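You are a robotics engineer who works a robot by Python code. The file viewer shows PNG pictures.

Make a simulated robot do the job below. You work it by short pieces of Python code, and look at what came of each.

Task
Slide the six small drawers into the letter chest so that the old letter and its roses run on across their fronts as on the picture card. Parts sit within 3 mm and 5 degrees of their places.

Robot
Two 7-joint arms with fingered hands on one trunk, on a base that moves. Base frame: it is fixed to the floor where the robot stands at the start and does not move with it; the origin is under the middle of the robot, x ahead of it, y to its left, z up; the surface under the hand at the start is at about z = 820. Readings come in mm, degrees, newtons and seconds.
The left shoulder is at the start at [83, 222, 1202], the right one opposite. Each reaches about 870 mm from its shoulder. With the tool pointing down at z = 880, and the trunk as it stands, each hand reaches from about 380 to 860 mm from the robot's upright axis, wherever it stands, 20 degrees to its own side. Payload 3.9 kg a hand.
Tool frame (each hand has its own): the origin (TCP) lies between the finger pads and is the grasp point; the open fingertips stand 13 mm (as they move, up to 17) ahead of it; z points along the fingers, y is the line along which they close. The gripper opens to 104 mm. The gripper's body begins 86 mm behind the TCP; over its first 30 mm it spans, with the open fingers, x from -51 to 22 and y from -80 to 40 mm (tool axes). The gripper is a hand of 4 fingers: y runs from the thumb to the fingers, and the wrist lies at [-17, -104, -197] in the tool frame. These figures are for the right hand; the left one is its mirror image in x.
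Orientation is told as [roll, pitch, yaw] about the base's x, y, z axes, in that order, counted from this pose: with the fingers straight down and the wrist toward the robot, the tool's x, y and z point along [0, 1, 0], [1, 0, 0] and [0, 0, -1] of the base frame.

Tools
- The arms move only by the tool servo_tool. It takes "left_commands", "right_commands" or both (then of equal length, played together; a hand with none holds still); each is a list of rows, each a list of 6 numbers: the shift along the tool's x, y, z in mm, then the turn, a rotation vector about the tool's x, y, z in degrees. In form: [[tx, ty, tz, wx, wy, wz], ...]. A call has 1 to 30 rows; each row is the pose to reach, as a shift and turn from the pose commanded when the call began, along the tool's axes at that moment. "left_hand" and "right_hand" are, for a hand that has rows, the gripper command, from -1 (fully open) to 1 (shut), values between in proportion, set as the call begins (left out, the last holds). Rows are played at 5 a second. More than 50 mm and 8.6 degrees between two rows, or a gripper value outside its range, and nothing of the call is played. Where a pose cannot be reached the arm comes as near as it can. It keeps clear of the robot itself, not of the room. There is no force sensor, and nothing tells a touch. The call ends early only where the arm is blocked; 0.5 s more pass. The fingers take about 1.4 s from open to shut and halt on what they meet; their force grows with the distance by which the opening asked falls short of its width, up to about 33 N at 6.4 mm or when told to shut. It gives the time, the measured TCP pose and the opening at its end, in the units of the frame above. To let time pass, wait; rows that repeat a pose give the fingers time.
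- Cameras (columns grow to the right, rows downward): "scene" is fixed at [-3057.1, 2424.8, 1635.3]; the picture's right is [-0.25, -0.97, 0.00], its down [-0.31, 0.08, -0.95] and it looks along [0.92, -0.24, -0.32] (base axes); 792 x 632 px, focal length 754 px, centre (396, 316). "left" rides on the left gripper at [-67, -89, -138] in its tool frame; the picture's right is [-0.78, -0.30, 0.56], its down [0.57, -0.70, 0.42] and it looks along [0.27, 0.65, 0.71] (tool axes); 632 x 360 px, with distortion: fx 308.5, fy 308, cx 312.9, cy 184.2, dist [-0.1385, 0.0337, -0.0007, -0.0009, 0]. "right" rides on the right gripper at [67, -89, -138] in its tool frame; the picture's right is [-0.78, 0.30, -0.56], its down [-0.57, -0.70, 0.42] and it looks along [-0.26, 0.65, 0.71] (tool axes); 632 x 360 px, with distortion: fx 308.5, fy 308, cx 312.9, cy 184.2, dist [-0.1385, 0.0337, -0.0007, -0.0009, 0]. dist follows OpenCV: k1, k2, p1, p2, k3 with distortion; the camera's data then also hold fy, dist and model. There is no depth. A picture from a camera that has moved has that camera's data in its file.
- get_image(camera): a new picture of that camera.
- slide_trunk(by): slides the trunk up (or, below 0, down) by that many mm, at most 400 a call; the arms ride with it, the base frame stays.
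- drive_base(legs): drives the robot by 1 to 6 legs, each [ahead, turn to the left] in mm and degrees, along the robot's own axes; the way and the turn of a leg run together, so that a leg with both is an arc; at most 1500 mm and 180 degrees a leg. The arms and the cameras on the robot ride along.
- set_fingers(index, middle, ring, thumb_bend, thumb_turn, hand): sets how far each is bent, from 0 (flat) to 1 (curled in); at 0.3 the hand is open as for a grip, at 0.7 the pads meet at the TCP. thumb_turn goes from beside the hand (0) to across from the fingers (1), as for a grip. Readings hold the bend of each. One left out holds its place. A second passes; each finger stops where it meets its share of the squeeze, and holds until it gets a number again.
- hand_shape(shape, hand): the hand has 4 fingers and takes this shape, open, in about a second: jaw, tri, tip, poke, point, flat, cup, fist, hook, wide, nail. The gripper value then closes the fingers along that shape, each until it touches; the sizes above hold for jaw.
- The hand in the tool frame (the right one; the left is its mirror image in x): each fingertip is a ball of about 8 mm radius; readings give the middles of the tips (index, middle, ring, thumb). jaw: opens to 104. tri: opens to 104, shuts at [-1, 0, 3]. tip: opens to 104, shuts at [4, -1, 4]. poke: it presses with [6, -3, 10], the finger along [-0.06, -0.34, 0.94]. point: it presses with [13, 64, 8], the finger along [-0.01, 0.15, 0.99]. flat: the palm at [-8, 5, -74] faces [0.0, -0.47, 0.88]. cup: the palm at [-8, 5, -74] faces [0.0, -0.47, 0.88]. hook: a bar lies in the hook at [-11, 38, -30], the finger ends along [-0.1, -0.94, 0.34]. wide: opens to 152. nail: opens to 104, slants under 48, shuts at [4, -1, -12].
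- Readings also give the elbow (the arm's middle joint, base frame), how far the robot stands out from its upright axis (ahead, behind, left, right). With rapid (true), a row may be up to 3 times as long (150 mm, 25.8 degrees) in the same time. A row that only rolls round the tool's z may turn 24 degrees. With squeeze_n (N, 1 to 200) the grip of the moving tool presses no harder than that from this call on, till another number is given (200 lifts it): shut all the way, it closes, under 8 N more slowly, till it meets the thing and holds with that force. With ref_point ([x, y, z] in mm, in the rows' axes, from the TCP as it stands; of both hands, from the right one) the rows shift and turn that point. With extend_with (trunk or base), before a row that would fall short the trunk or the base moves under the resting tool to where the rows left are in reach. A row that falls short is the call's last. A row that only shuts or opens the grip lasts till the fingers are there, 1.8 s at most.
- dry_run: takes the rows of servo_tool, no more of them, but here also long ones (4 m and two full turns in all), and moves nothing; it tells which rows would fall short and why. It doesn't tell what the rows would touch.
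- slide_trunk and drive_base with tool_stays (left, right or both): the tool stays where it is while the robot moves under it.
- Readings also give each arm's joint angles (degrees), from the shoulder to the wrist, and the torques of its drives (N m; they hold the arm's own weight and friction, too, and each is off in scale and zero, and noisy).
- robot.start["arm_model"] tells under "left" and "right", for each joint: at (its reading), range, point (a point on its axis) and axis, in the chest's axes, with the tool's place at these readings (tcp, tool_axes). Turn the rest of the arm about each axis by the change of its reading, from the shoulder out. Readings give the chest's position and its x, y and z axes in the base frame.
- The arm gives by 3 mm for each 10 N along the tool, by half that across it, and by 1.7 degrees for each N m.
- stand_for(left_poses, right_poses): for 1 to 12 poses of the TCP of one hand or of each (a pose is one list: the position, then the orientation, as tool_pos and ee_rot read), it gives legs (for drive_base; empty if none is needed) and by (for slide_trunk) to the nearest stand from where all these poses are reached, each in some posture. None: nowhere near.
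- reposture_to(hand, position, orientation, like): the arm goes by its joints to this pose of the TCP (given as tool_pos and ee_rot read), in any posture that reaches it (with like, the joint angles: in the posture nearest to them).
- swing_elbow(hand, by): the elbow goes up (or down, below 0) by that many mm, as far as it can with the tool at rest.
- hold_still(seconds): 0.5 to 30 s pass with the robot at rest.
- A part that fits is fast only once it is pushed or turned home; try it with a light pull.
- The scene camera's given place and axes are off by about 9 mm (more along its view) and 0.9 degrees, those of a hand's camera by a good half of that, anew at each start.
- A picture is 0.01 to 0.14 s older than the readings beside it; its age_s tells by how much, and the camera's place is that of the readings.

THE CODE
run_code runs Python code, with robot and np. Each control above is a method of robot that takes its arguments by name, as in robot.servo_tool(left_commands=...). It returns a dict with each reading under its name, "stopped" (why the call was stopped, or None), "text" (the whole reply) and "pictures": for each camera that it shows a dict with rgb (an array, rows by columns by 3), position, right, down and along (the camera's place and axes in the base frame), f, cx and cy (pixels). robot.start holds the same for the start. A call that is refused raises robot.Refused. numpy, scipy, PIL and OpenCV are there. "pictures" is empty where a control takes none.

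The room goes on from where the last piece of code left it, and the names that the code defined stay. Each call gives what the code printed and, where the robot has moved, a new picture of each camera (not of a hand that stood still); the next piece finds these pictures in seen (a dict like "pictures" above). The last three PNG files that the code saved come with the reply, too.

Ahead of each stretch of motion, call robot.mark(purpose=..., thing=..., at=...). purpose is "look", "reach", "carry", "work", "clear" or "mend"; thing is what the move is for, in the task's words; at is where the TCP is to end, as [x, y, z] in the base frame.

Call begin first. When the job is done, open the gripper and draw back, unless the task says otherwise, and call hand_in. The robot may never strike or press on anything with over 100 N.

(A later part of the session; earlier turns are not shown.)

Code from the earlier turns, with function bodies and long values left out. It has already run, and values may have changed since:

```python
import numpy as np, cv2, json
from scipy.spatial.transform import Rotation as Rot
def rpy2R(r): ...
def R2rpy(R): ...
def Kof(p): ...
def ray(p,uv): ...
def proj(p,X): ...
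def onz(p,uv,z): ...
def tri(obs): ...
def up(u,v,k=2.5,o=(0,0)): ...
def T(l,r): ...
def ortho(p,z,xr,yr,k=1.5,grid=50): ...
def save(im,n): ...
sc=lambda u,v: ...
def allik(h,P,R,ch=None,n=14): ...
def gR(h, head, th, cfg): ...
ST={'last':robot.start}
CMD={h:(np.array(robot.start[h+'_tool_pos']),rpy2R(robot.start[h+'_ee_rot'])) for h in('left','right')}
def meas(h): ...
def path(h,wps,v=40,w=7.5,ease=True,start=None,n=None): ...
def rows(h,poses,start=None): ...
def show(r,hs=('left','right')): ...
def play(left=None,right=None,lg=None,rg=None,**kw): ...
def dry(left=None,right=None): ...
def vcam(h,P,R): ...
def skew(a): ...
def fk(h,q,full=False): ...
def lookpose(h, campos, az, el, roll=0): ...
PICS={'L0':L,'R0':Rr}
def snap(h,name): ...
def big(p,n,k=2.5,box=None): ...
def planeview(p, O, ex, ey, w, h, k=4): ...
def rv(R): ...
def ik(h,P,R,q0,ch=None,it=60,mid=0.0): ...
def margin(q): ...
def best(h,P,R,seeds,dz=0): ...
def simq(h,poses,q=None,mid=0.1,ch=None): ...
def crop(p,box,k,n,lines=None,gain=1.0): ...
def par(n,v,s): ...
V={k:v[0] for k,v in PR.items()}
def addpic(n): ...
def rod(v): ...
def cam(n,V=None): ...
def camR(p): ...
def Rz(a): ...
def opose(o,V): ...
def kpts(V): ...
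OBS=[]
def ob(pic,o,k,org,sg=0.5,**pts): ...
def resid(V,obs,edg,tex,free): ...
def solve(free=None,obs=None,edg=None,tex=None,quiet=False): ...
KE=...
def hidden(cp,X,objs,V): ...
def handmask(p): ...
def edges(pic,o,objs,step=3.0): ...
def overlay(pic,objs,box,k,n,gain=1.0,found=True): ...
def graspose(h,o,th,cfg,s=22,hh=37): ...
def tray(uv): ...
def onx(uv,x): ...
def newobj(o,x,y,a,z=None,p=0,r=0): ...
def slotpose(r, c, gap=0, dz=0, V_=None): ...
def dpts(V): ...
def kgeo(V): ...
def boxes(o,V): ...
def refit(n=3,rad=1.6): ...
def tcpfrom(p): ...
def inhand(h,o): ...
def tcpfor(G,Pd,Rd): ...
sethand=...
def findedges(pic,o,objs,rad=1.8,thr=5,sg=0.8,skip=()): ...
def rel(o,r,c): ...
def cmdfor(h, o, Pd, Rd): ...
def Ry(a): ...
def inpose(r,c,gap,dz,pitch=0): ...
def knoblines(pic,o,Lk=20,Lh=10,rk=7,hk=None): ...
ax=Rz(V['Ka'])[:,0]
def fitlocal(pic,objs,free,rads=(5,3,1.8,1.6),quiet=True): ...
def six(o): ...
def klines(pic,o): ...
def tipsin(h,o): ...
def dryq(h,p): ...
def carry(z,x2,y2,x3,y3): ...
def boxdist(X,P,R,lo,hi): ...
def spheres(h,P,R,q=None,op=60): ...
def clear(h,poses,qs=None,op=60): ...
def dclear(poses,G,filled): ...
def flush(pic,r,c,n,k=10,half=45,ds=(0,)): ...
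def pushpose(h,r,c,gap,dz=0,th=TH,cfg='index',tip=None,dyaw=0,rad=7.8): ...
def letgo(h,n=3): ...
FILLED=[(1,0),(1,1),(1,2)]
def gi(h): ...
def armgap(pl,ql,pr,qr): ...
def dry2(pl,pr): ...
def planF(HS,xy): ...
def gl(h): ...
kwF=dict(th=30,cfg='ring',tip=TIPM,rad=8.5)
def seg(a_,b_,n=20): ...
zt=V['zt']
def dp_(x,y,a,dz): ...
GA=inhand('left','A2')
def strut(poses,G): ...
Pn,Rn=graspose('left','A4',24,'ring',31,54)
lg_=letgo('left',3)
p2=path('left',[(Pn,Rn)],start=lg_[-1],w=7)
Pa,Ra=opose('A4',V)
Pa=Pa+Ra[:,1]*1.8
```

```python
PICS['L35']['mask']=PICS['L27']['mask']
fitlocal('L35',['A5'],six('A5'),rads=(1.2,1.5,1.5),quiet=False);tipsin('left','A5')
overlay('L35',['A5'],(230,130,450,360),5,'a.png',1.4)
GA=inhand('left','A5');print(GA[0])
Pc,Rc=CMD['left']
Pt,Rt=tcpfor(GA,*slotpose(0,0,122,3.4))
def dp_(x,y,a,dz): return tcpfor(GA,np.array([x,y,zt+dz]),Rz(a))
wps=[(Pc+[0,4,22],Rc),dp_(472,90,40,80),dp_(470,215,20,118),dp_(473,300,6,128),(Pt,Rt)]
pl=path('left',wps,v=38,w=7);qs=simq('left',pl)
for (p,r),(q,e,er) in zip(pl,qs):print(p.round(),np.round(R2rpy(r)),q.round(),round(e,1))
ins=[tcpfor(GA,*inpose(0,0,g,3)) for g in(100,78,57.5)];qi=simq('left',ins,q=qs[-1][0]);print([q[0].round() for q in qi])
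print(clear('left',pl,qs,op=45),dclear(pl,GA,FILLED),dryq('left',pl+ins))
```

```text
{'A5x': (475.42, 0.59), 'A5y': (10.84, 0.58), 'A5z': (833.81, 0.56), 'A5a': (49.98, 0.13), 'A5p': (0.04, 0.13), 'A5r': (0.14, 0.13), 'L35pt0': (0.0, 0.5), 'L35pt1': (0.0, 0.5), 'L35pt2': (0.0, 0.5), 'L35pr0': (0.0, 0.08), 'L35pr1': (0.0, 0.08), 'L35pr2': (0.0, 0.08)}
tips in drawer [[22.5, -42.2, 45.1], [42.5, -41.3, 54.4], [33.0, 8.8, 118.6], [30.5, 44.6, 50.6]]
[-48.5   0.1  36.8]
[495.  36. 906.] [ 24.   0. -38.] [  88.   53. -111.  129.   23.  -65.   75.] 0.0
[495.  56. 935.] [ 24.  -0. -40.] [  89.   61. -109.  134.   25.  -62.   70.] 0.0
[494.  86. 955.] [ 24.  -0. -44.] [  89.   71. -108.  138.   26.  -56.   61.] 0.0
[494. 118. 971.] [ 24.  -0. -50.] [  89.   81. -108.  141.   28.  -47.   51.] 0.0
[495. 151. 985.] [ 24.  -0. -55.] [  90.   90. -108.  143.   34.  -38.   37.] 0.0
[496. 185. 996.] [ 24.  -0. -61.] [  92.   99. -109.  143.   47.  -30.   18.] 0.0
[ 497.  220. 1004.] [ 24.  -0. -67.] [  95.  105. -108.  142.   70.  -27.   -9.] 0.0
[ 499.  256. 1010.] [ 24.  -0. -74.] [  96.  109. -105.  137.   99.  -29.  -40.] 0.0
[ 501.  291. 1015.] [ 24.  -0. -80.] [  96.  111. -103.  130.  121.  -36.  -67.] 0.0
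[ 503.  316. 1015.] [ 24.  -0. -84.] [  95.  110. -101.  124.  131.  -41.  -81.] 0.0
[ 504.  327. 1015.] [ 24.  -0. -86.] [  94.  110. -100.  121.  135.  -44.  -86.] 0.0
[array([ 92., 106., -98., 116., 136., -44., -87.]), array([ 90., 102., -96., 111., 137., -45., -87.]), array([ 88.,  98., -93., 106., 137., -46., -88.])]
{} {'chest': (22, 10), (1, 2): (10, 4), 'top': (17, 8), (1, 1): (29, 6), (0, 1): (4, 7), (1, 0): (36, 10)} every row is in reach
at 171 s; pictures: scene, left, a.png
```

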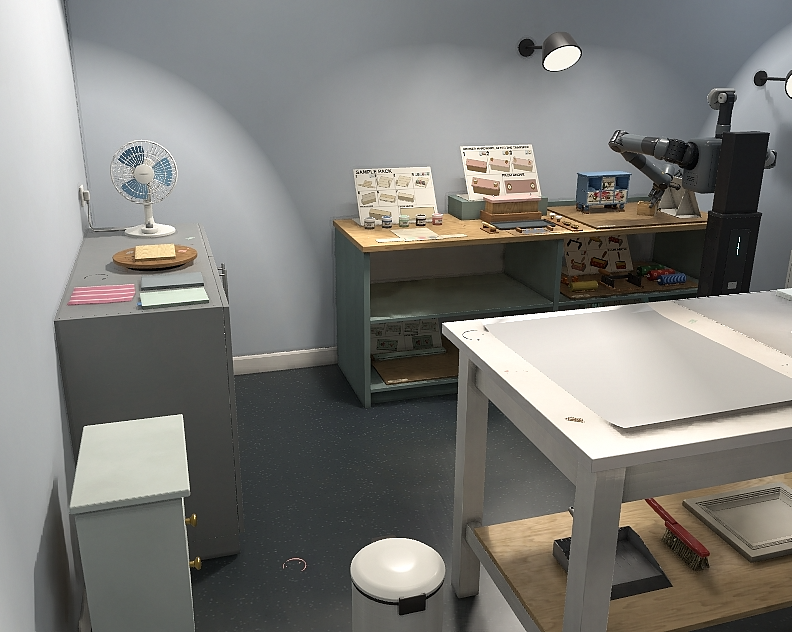

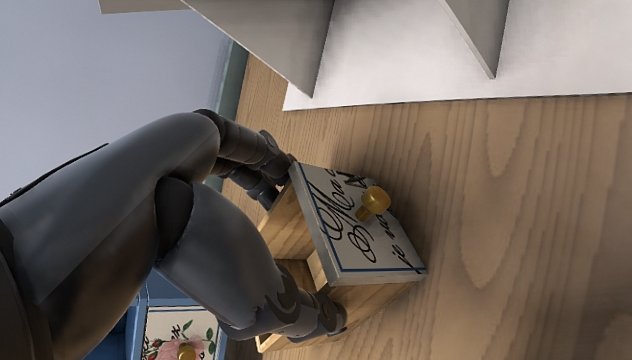

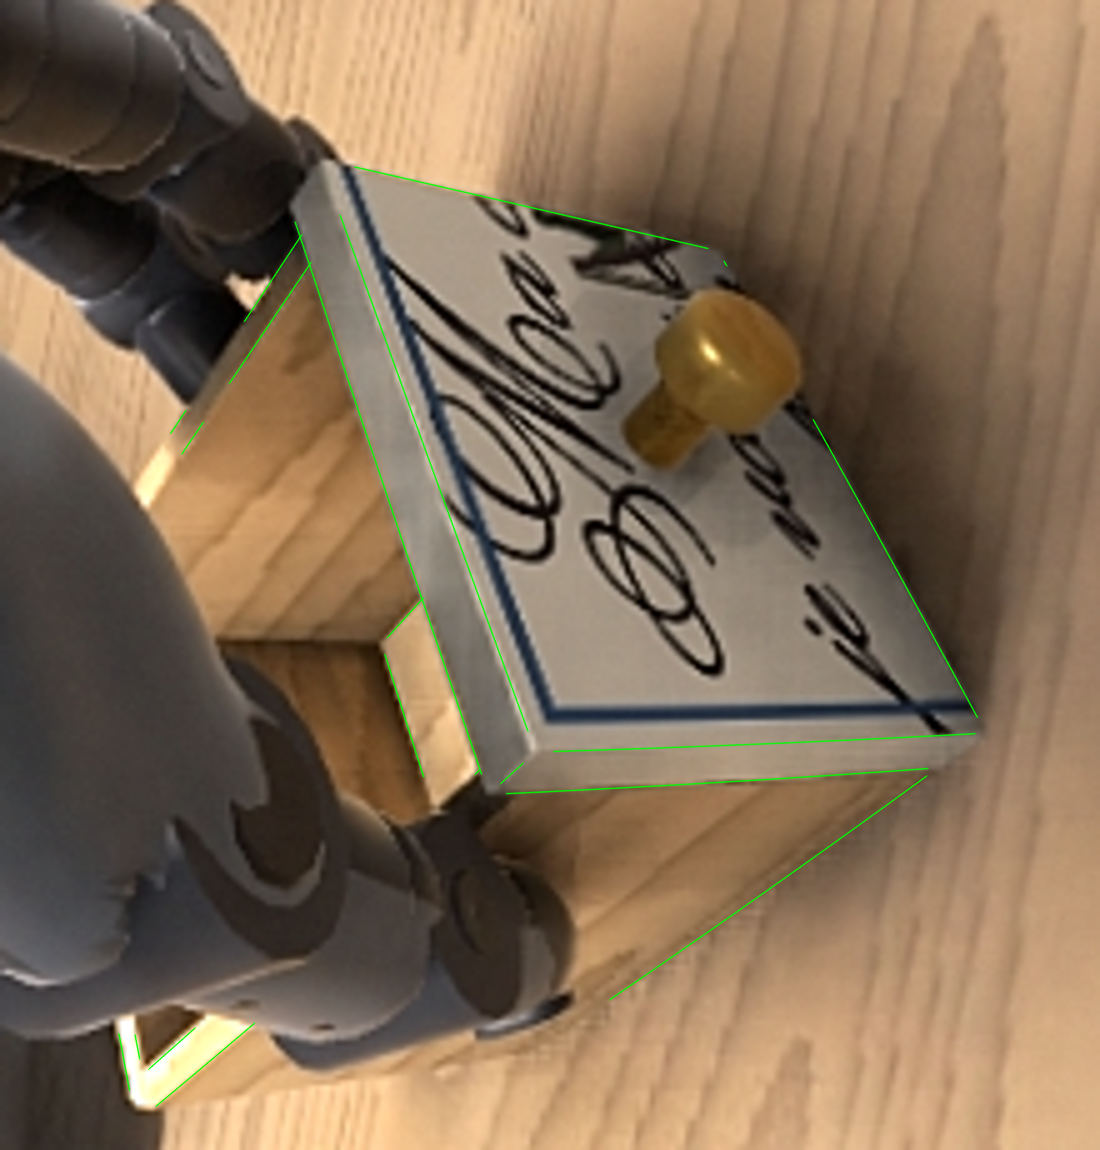

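```python
Pt,Rt=tcpfor(GA,*slotpose(0,0,124,3.4))
cands={'a':[(Pc+[-2,3,22],Rc),dp_(458,85,26,62),dp_(456,190,10,100),dp_(458,290,3,126),(Pt,Rt)],
'b':[(Pc+[-2,3,22],Rc),dp_(458,85,32,55),dp_(454,190,16,85),dp_(457,290,4,120),(Pt,Rt)],
'c':[(Pc+[-2,3,22],Rc),dp_(458,75,22,70),dp_(458,180,4,115),dp_(460,290,2,128),(Pt,Rt)]}
for k,wps in cands.items():
    pl=path('left',wps,v=36,w=7);qs=simq('left',pl);Q=np.array([q[0] for q in qs])
    print(k,len(pl),'J4max',Q[:,3].max().round(),'J6',Q[:,5].max().round(),'step',np.abs(np.diff(Q,axis=0)).max().round(),max(q[1] for q in qs).round(1),clear('left',pl,qs,op=45),dclear(pl,GA,FILLED),dryq('left',pl))
```

```text
a 13 J4max 142.0 J6 -22.0 step 28.0 0.0 {} {'chest': (24, 12), (1, 2): (23, 7), 'top': (19, 12), (1, 1): (32, 8), (0, 1): (21, 10), (1, 0): (37, 12)} every row is in reach
b 12 J4max 142.0 J6 -22.0 step 31.0 0.0 {} {'chest': (24, 11), (1, 2): (22, 5), (1, 1): (28, 7), (0, 1): (23, 9), 'top': (19, 11), (1, 0): (36, 8)} every row is in reach
c 14 J4max 141.0 J6 -22.0 step 29.0 0.0 {} {'chest': (24, 13), (1, 2): (30, 7), 'top': (19, 13), (1, 1): (36, 8), (0, 1): (19, 11), (1, 0): (37, 13)} every row is in reach
at 174 s; pictures: scene
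```

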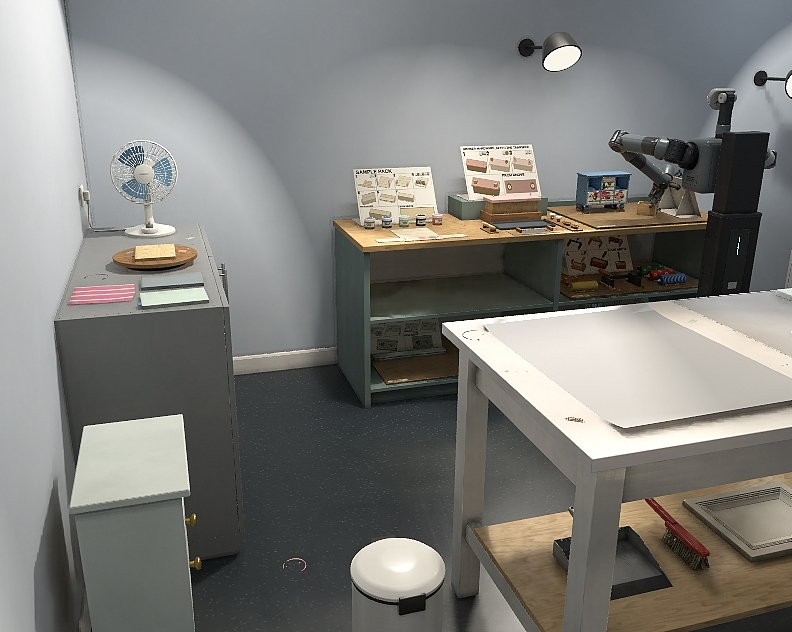

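```python
pl=path('left',cands['a'],v=30,w=6.5);print(len(pl),dryq('left',pl))
robot.mark(purpose='carry',thing='top-left drawer',at=tcpfor(GA,*slotpose(0,0,57.5,2.2))[0].round().tolist())
play(left=pl)
snap('left','L36');addpic('L36');PICS['L36']['mask']=PICS['L27']['mask'];sethand('A6','left',GA)
im1=overlay('L36',['A6','K'],(230,130,450,360),5,None,1.4);save(im1,'a.png')
crop(PICS['L36'],(230,130,450,360),5,'b.png',None,1.4);
```

```text
15 every row is in reach
t 178.8 stopped None
  left [501.1, 327.1, 1014.6] [23.8, -0.2, -86.0] gap 63.1 q [120.4, 111.2, -127.5, 121.2, 132.3, -43.4, -85.5] elb [98.9, 496.7, 1302.2] err [-1.1  0.1 -0.7]
at 179 s; pictures: scene, left, a.png, b.png
```

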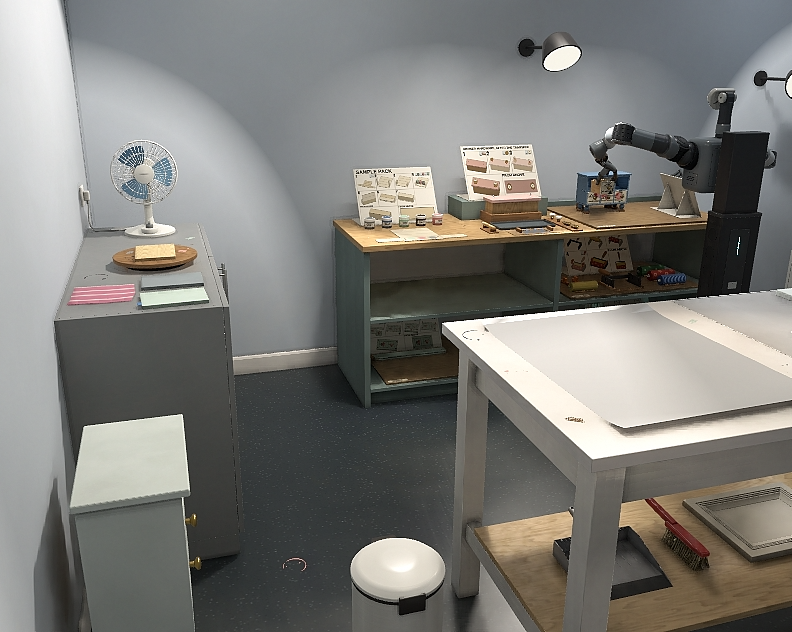

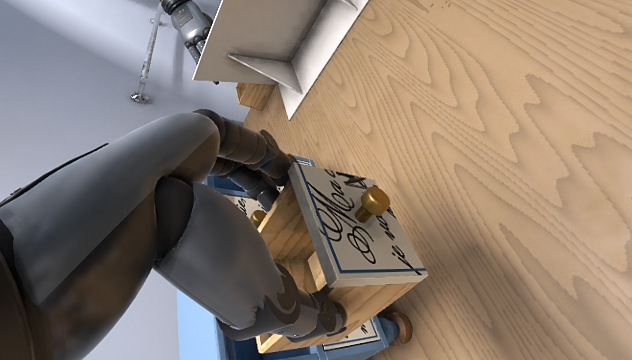

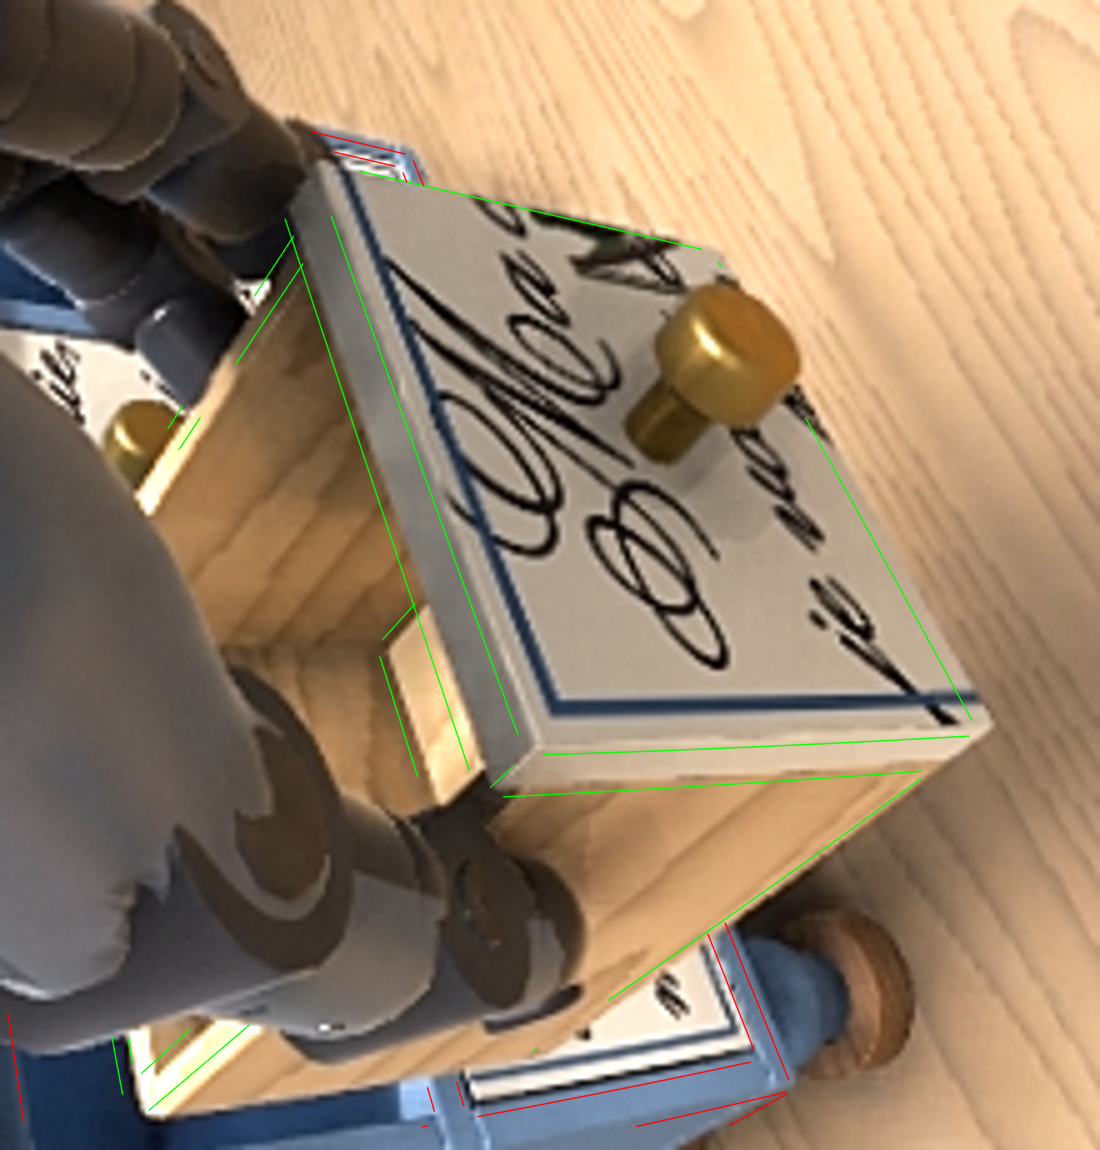

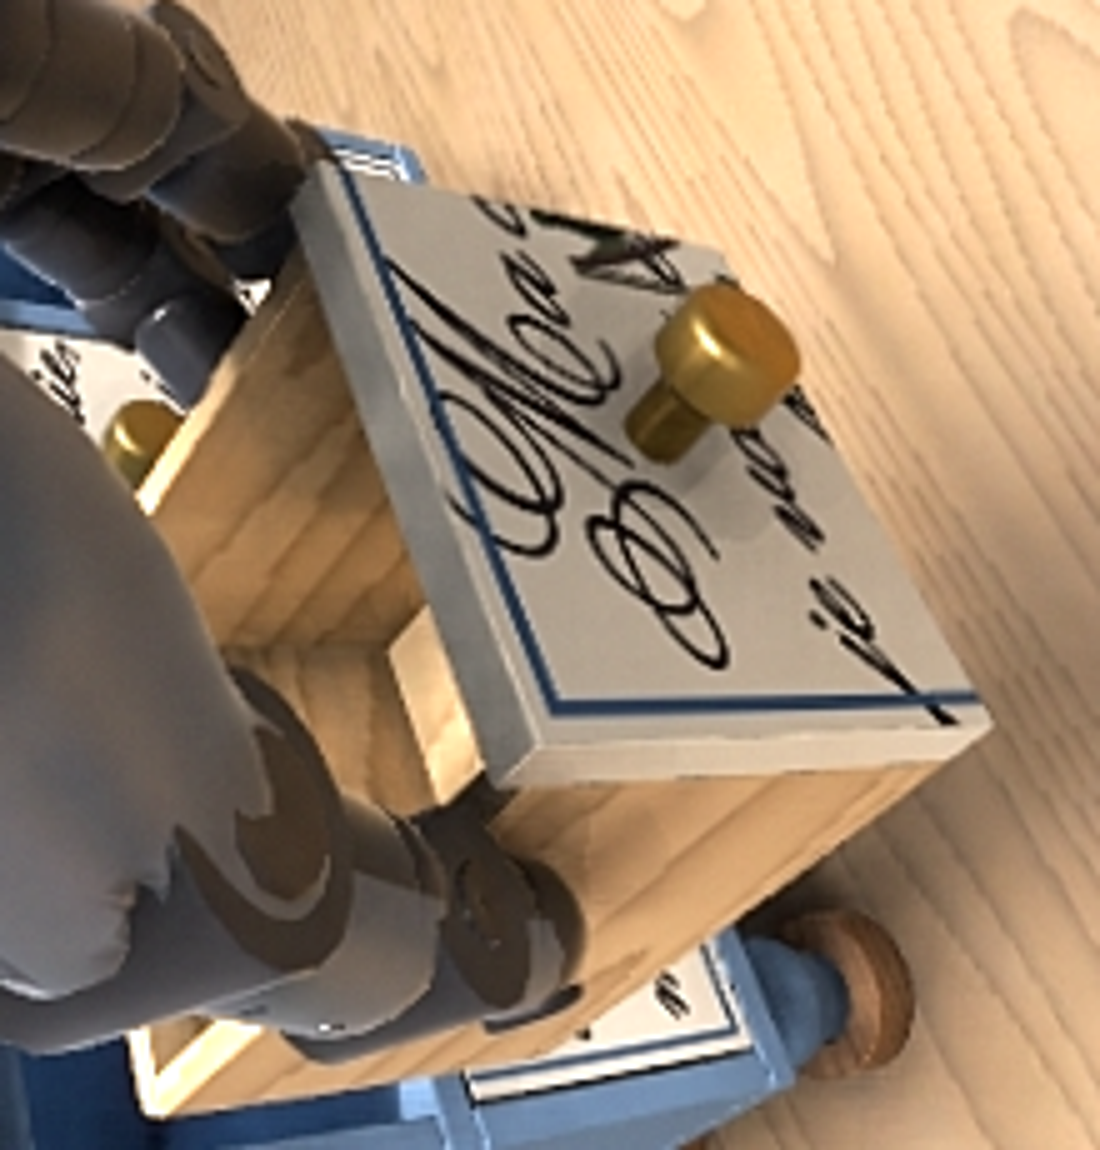

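```python
ob('L36','A6',5,(230,130),0.6,FTR=(327,159),PTR=(288,207),FBR=(718,247),FBL=(994,722),FTL=(540,746),PTL=(496,793),PBL=(948,757),BTL=(147,1120))
solve(free=six('A6'),obs=[o for o in OBS if o[0]=='L36'],edg=[],tex=[],quiet=True)
rel('A6',0,0)
fitlocal('L36',['A6'],six('A6'),rads=(1.2,1.5,1.5),quiet=False);tipsin('left','A6');rel('A6',0,0)
overlay('L36',['A6','K'],(160,130,450,360),4,'a.png',1.4);overlay('L36',['A6','K'],(200,290,420,360),7,'b.png',1.4);
```

```text
A6 front [-126.24, -0.57, 1.67] back [-26.59, 1.62, 0.77] yaw,pitch,roll [1.26, 0.52, -0.33]
{'A6x': (470.65, 0.59), 'A6y': (324.25, 0.58), 'A6z': (960.33, 0.56), 'A6a': (3.18, 0.13), 'A6p': (0.5, 0.12), 'A6r': (-0.18, 0.13), 'L36pt0': (0.0, 0.5), 'L36pt1': (0.0, 0.5), 'L36pt2': (-0.0, 0.5), 'L36pr0': (0.0, 0.08), 'L36pr1': (0.0, 0.08), 'L36pr2': (0.0, 0.08)}
tips in drawer [[22.3, -41.6, 46.4], [42.3, -41.5, 55.8], [30.6, 5.1, 126.3], [31.4, 43.2, 52.4]]
A6 front [-126.0, -0.69, 1.67] back [-26.34, 1.44, 0.79] yaw,pitch,roll [1.22, 0.5, -0.18]
at 179 s; pictures: a.png, b.png
```

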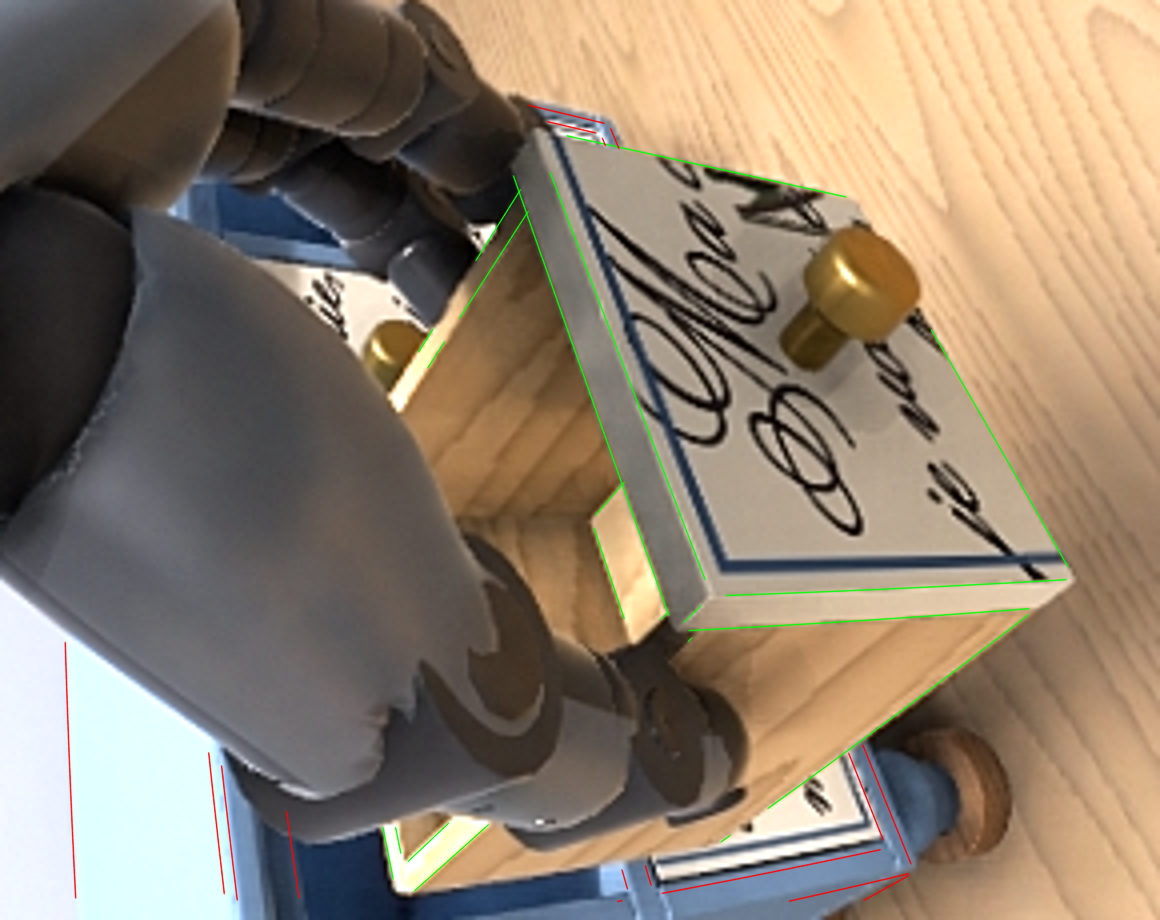

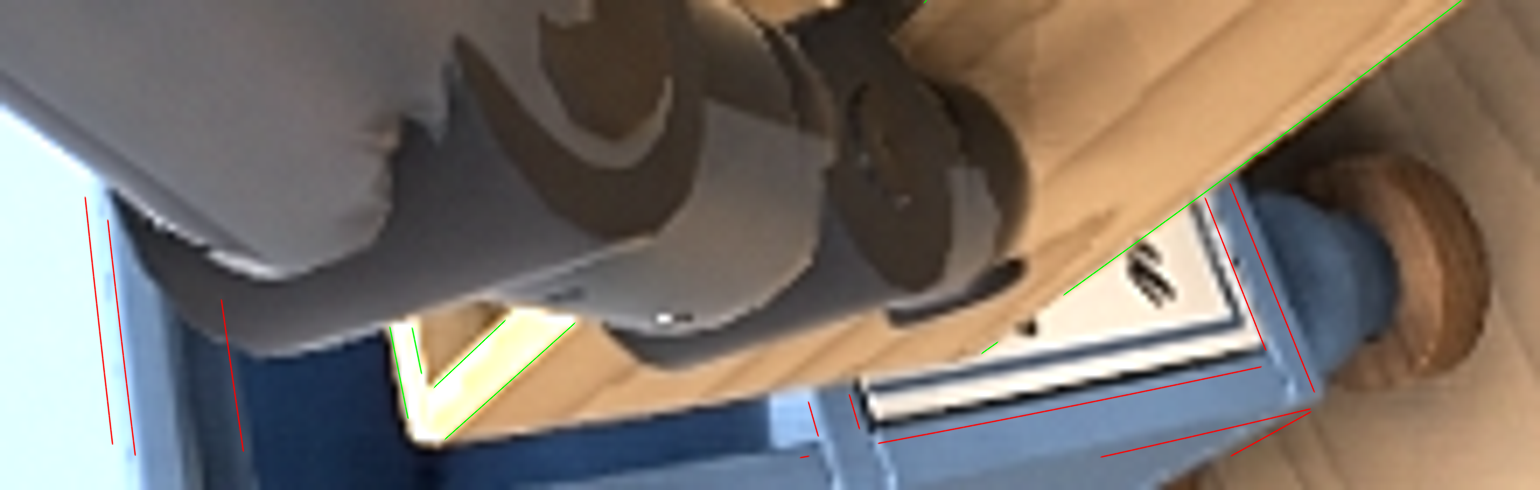

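```python
print([k for k in PICS if k.startswith('L')])
ims=[]
for n in['L27','L28','L29','L30']:
    if n in PICS: print(n,PICS[n]['tcp'].round())
print(KE)
cc=cam('L36');Pk,Rk=opose('K',V);X=Pk+Rk@[0,122.7,60]
for d in np.eye(3):print(d,(proj(cc,X+Rk@d)-proj(cc,X)).round(2))
overlay('L30',['K'],(180,90,480,360),4,'a.png',1.3);
```

```text
['L0', 'L1', 'L2', 'L3', 'L4', 'L5', 'L6', 'L7', 'L8', 'L9', 'L10', 'L11', 'L12', 'L13', 'L14', 'L15', 'L16', 'L17', 'L18', 'L19', 'L20', 'L21', 'L22', 'L23', 'L24', 'L25', 'L26', 'L27', 'L28', 'L29', 'L30', 'L31', 'L32', 'L33', 'L34', 'L35', 'L36']
L27 [ 511.  240. 1014.]
L28 [ 572.  243. 1014.]
L29 [487. 302. 980.]
L30 [559. 306. 988.]
[('TFL', 'TFR'), ('TBL', 'TBR'), ('UFL', 'UFR'), ('BFL', 'BFR'), ('TFL', 'TBL'), ('BFL', 'SFL'), ('BFL', 'BBL'), ('BBL', 'SBL'), ('TFR', 'TBR'), ('BFR', 'SFR'), ('BFR', 'BBR'), ('BBR', 'SBR'), ('00BL', '00BR'), ('00TL', '00TR'), ('00BL', '00TL'), ('00BR', '00TR'), ('01BL', '01BR'), ('01TL', '01TR'), ('01BL', '01TL'), ('01BR', '01TR'), ('02BL', '02BR'), ('02TL', '02TR'), ('02BL', '02TL'), ('02BR', '02TR'), ('10BL', '10BR'), ('10TL', '10TR'), ('10BL', '10TL'), ('10BR', '10TR'), ('11BL', '11BR'), ('11TL', '11TR'), ('11BL', '11TL'), ('11BR', '11TR'), ('12BL', '12BR'), ('12TL', '12TR'), ('12BL', '12TL'), ('12BR', '12TR')]
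[1. 0. 0.] [-0.7  0.4]
[0. 1. 0.] [0.4 1.1]
[0. 0. 1.] [-0.8  0.2]
at 179 s; pictures: a.png
```

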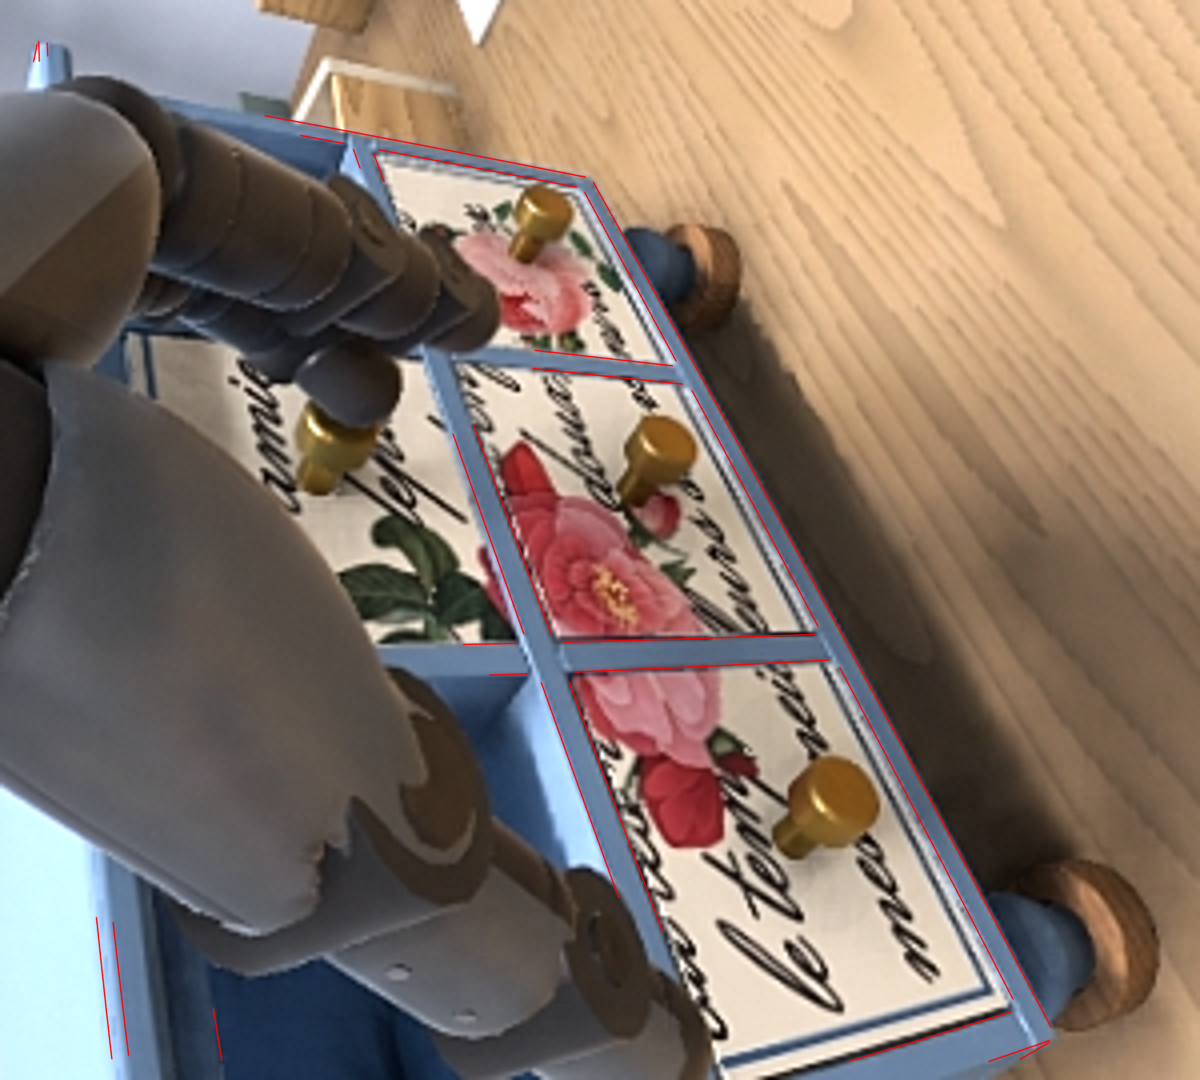

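```python
r_=robot.get_image(camera='left');p_=r_['pictures']['left'];print(p_['position']-PICS['L36']['position'],p_['along']-PICS['L36']['along'],p_['age_s'],PICS['L36']['age_s'])
d=np.hstack([crop(p_,(200,290,420,360),5,None,None,1.4)]);e=crop(PICS['L36'],(200,290,420,360),5,None,None,1.4);save(np.vstack([d,e]),'a.png')
g1=cv2.cvtColor(p_['rgb'],cv2.COLOR_RGB2GRAY).astype(np.float32);g0=cv2.cvtColor(PICS['L36']['rgb'],cv2.COLOR_RGB2GRAY).astype(np.float32)
for nm,(x0,y0,x1,y1) in{'chest':(320,320,420,360),'card':(200,0,340,120),'drawer':(300,170,400,280)}.items():print(nm,cv2.phaseCorrelate(g0[y0:y1,x0:x1],g1[y0:y1,x0:x1]))
```

```text
[1.2 1.1 0.7] [-0. -0. -0.] 0.037 0.045
chest ((0.25839148289338, 0.1290634697150388), 0.9684674906730651)
card ((-0.9003810416652129, 1.465419558409799), 0.9216171090249662)
drawer ((0.016121305596584534, -0.008906146515052171), 0.9882336963017782)
at 181 s; pictures: a.png
```

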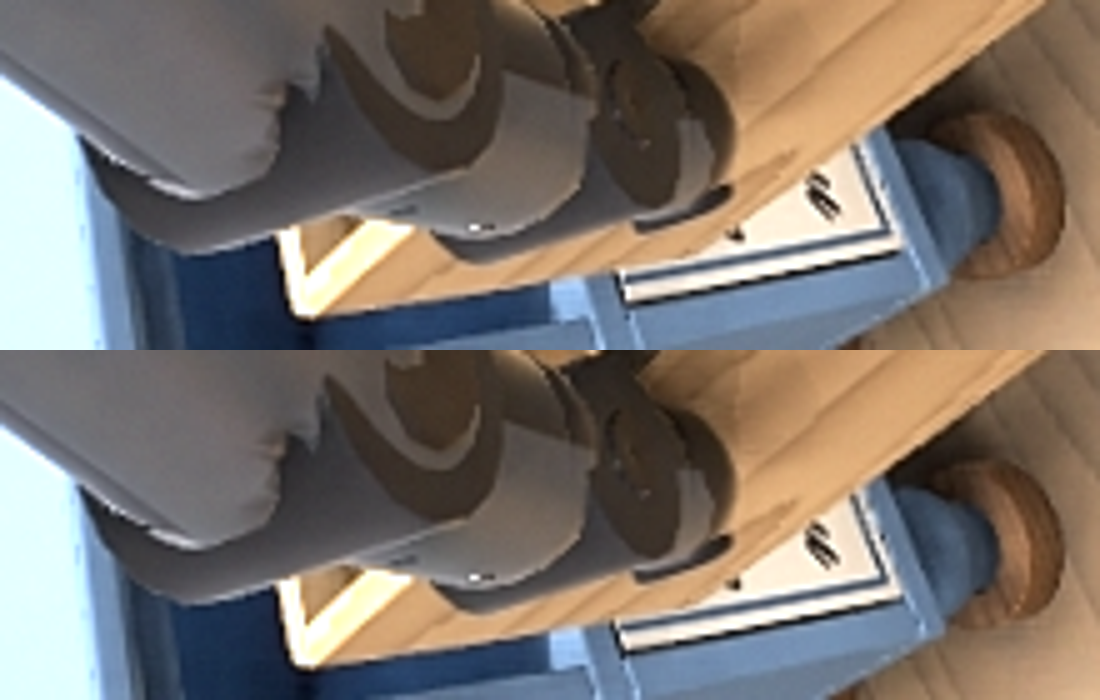

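```python
snap('left','L37');addpic('L37');PICS['L37']['mask']=PICS['L27']['mask']
newobj('A7',*[V['A6'+k] for k in 'xyazpr'])
ob('L37','A7',5,(230,130),0.6,FTR=(327,159),PTR=(288,207),FBR=(718,247),FBL=(994,722),FTL=(540,746),PTL=(496,793),PBL=(948,757),BTL=(147,1120))
solve(free=six('A7'),obs=[o for o in OBS if o[0]=='L37'],edg=[],tex=[],quiet=True)
fitlocal('L37',['A7'],six('A7'),rads=(1.2,1.5,1.5));rel('A7',0,0)
overlay('L37',['A7','K'],(200,290,420,360),7,'a.png',1.4)
fitlocal('L37',['A7','K'],six('A7'),rads=(2,1.5,1.5),quiet=False);rel('A7',0,0)
overlay('L37',['A7','K'],(200,290,420,360),7,'b.png',1.4)
print(tcpfrom(PICS['L37'])[0],CMD['left'][0],R2rpy(tcpfrom(PICS['L37'])[1]),R2rpy(CMD['left'][1]))
```

```text
A7 front [-125.69, 0.19, 2.08] back [-26.02, 1.46, 1.12] yaw,pitch,roll [0.73, 0.55, 0.03]
{'A7x': (471.43, 0.35), 'A7y': (325.83, 0.24), 'A7z': (961.18, 0.31), 'A7a': (2.72, 0.12), 'A7p': (0.52, 0.11), 'A7r': (0.04, 0.12), 'L37pt0': (-0.35, 0.32), 'L37pt1': (0.6, 0.35), 'L37pt2': (-0.37, 0.31), 'L37pr0': (-0.05, 0.06), 'L37pr1': (-0.02, 0.06), 'L37pr2': (0.01, 0.07)}
A7 front [-125.16, 0.87, 2.51] back [-25.49, 2.2, 1.61] yaw,pitch,roll [0.77, 0.52, 0.04]
[ 501.4  326.6 1014.9] [ 502.2  327.  1015.3] [ 23.8  -0.1 -86.5] [ 23.7  -0.  -86.3]
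at 183 s; pictures: a.png, b.png
```

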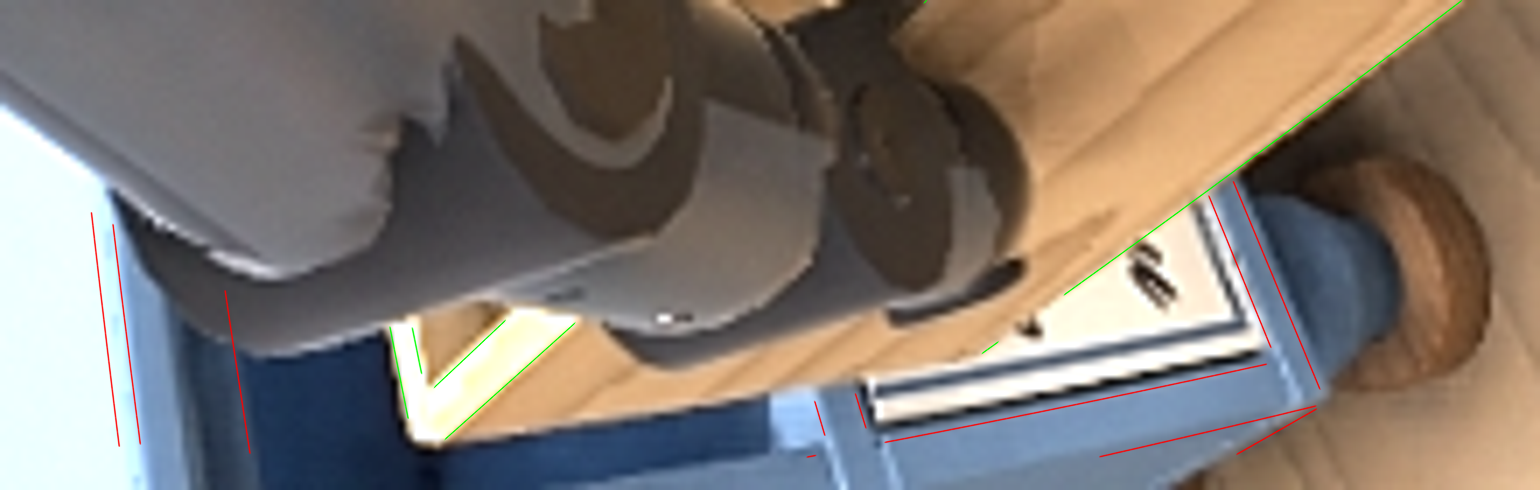

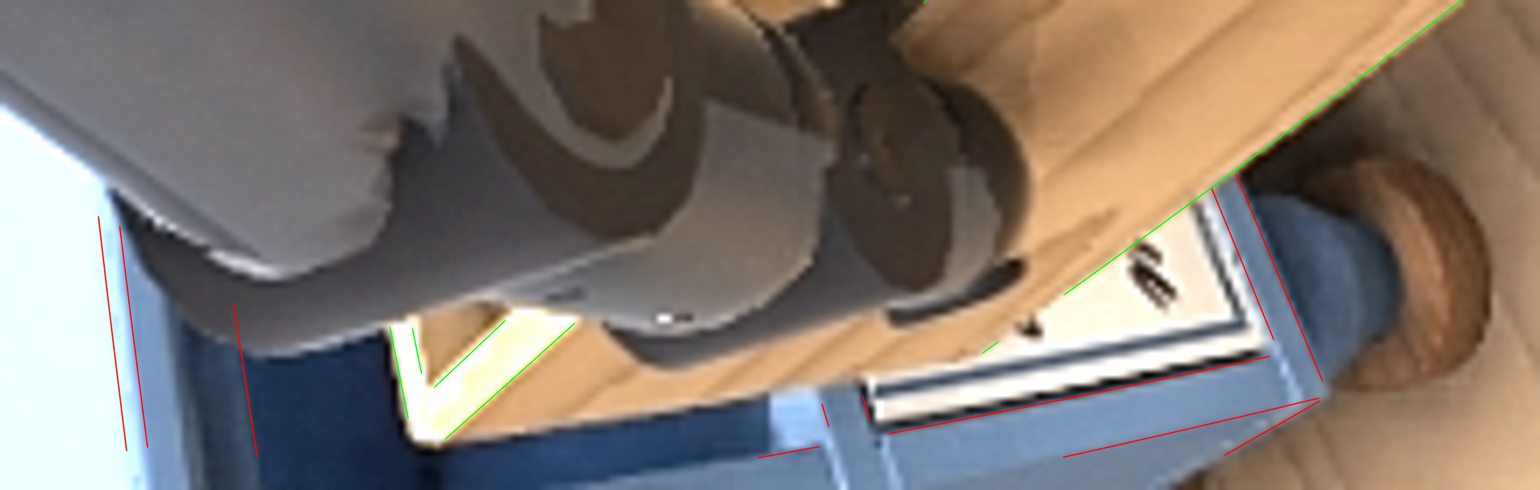

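```python
Rk=opose('K',V)[1]
def tgt(o,r,c,g,dz,dy=0,h='left'):
    P,R=inpose(r,c,g,dz);return cmdfor(h,o,P+R[:,1]*dy,R)
w=[tgt('A7',0,0,g,dz,-0.3) for g,dz in((110,3.4),(78,3.2),(57.5,2.2))]
pi_=path('left',w[:1],v=8,ease=False)+path('left',w[1:],v=11,start=w[0]);print(len(pi_))
play(left=pi_)
snap('left','L38');addpic('L38');PICS['L38']['mask']=PICS['L27']['mask']
GA2=(tcpfrom(PICS['L37'])[1].T@(opose('A7',V)[0]-tcpfrom(PICS['L37'])[0]),tcpfrom(PICS['L37'])[1].T@opose('A7',V)[1])
sethand('A8','left',GA2);rel('A8',0,0)
overlay('L38',['A8','K'],(160,110,450,360),4,'a.png',1.4);
```

```text
9
t 187.1 stopped None
  left [569.9, 328.3, 1014.2] [24.3, -0.2, -87.0] gap 63.0 q [107.6, 95.7, -115.9, 104.8, 144.5, -43.0, -94.3] elb [173.9, 477.4, 1324.0] err [ 0.6  0.5 -1. ]
A8 front [-56.17, 0.36, 1.57] back [43.52, 0.77, 1.45] yaw,pitch,roll [0.23, 0.07, -0.07]
at 187 s; pictures: scene, left, a.png
```

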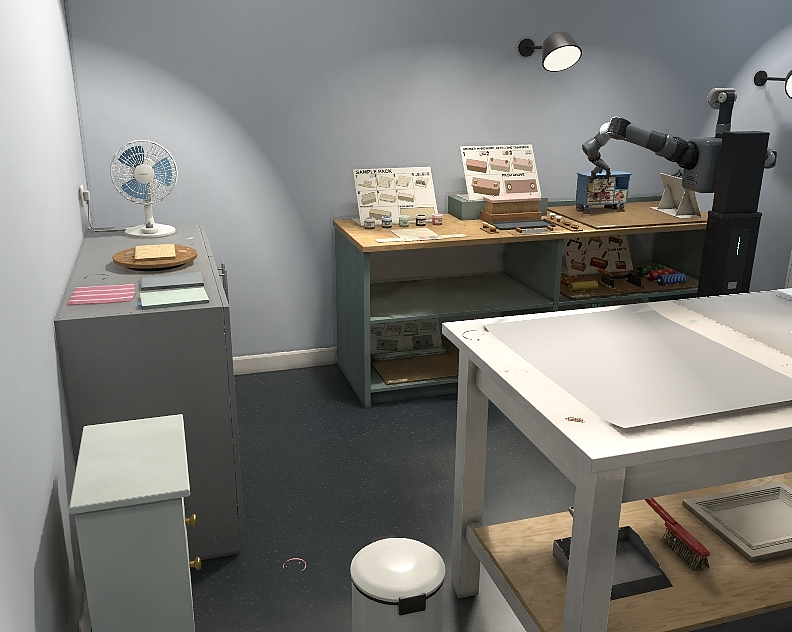

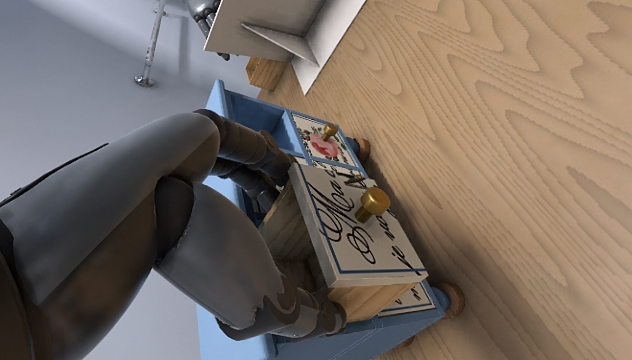

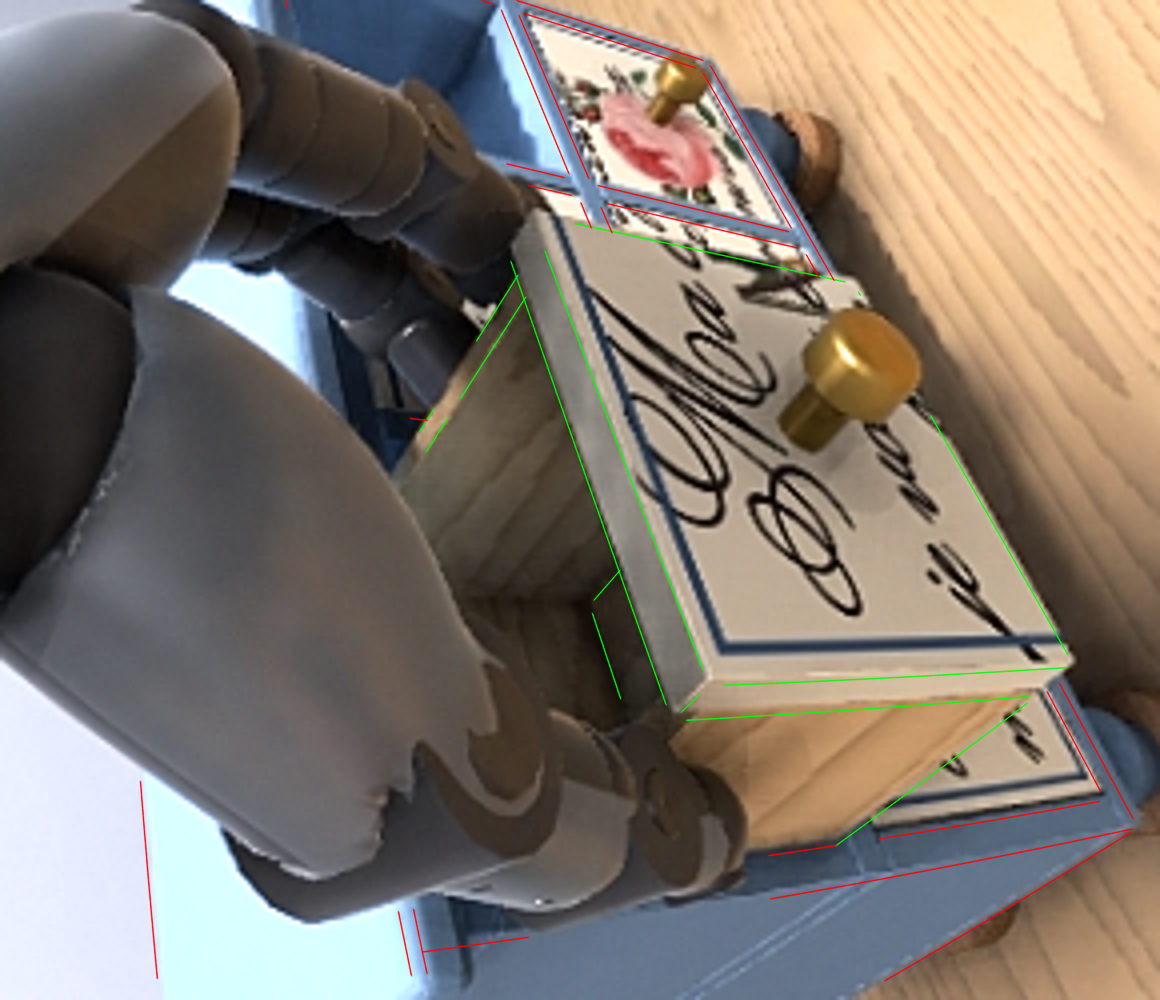

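```python
Pc,Rc=CMD['left']
l1=letgo('left',3)
wb=(Pc-ax*62+[0,0,0],Rc)
pp0=pushpose('left',0,0,57.5+13,-10,**kwF)
mid=((wb[0]+pp0[0])/2-ax*12,Rot.from_matrix([Rc,pp0[1]]).mean().as_matrix())
p1=path('left',[wb,mid,pp0],start=l1[-1],v=26)
p2=path('left',[pushpose('left',0,0,g,dz,**kwF) for g,dz in((60,-10),(30,-3.5),(-0.4,-0.5))],start=pp0,v=12)
qs=simq('left',l1+p1+p2)
for (p,r),(q,e,er) in zip(l1+p1+p2,qs):print(p.round(),np.round(R2rpy(r)),q.round(),round(e,1))
print(dryq('left',l1+p1+p2))
# finger clearance to the drawer's knob/front on the way
Pd,Rd=slotpose(0,0,57,0)
for p,r in p1:
    sp=spheres('left',p,r);X=np.array([s[1] for s in sp]);rr=np.array([s[2] for s in sp])
    print(round((boxdist(X,Pd,Rd,[-3,-38,-8],[50,38,66])-rr).min()),round((boxdist(X,Pd,Rd,[-20,-7.5,16],[0,7.5,40])-rr).min()),end=' | ')
```

```text
[ 569.  328. 1016.] [ 24.  -0. -87.] [ 102.   97. -109.  106.  142.  -44.  -92.] 0.0
[ 569.  328. 1016.] [ 24.  -0. -87.] [  97.   97. -104.  106.  140.  -44.  -91.] 0.0
[ 569.  328. 1016.] [ 24.  -0. -87.] [  94.   98. -100.  106.  139.  -45.  -90.] 0.0
[ 557.  327. 1016.] [ 24.  -0. -87.] [ 91. 100. -97. 109. 138. -44. -89.] 0.0
[ 531.  326. 1016.] [ 24.  -0. -87.] [ 90. 105. -96. 115. 136. -44. -87.] 0.0
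[ 505.  326. 1015.] [ 24.  -0. -87.] [ 89. 110. -95. 121. 135. -43. -87.] 0.0
[ 489.  342. 1005.] [ 26.  -0. -87.] [ 88. 114. -96. 122. 137. -42. -93.] 0.0
[485. 363. 993.] [ 28.  -0. -88.] [  86.  115.  -98.  121.  141.  -42. -101.] 0.0
[485. 379. 983.] [ 29.  -0. -88.] [  86.  115. -100.  118.  143.  -42. -107.] 0.0
[486. 385. 980.] [ 30.   0. -88.] [  86.  115. -101.  117.  145.  -41. -109.] 0.0
[491. 386. 980.] [ 30.   0. -88.] [  86.  114. -101.  116.  145.  -42. -109.] 0.0
[502. 386. 980.] [ 30.   0. -88.] [  86.  112. -100.  114.  145.  -42. -109.] 0.0
[513. 386. 983.] [ 30.   0. -88.] [  85.  110.  -99.  112.  146.  -42. -109.] 0.0
[524. 387. 986.] [ 30.   0. -88.] [  84.  108.  -97.  110.  146.  -43. -109.] 0.0
[535. 387. 987.] [ 30.   0. -88.] [  83.  106.  -95.  107.  146.  -43. -108.] 0.0
[546. 387. 988.] [ 30.   0. -88.] [  81.  104.  -93.  105.  146.  -44. -108.] 0.0
[553. 388. 989.] [ 30.   0. -88.] [  79.  103.  -90.  104.  146.  -44. -108.] 0.0
[557. 388. 989.] [ 30.   0. -88.] [  76.  103.  -88.  103.  145.  -44. -107.] 0.0
every row is in reach
6 46 | 12 45 | 20 47 | 27 32 | 27 18 | 26 12 | 25 12 |
at 189 s; pictures: scene
```

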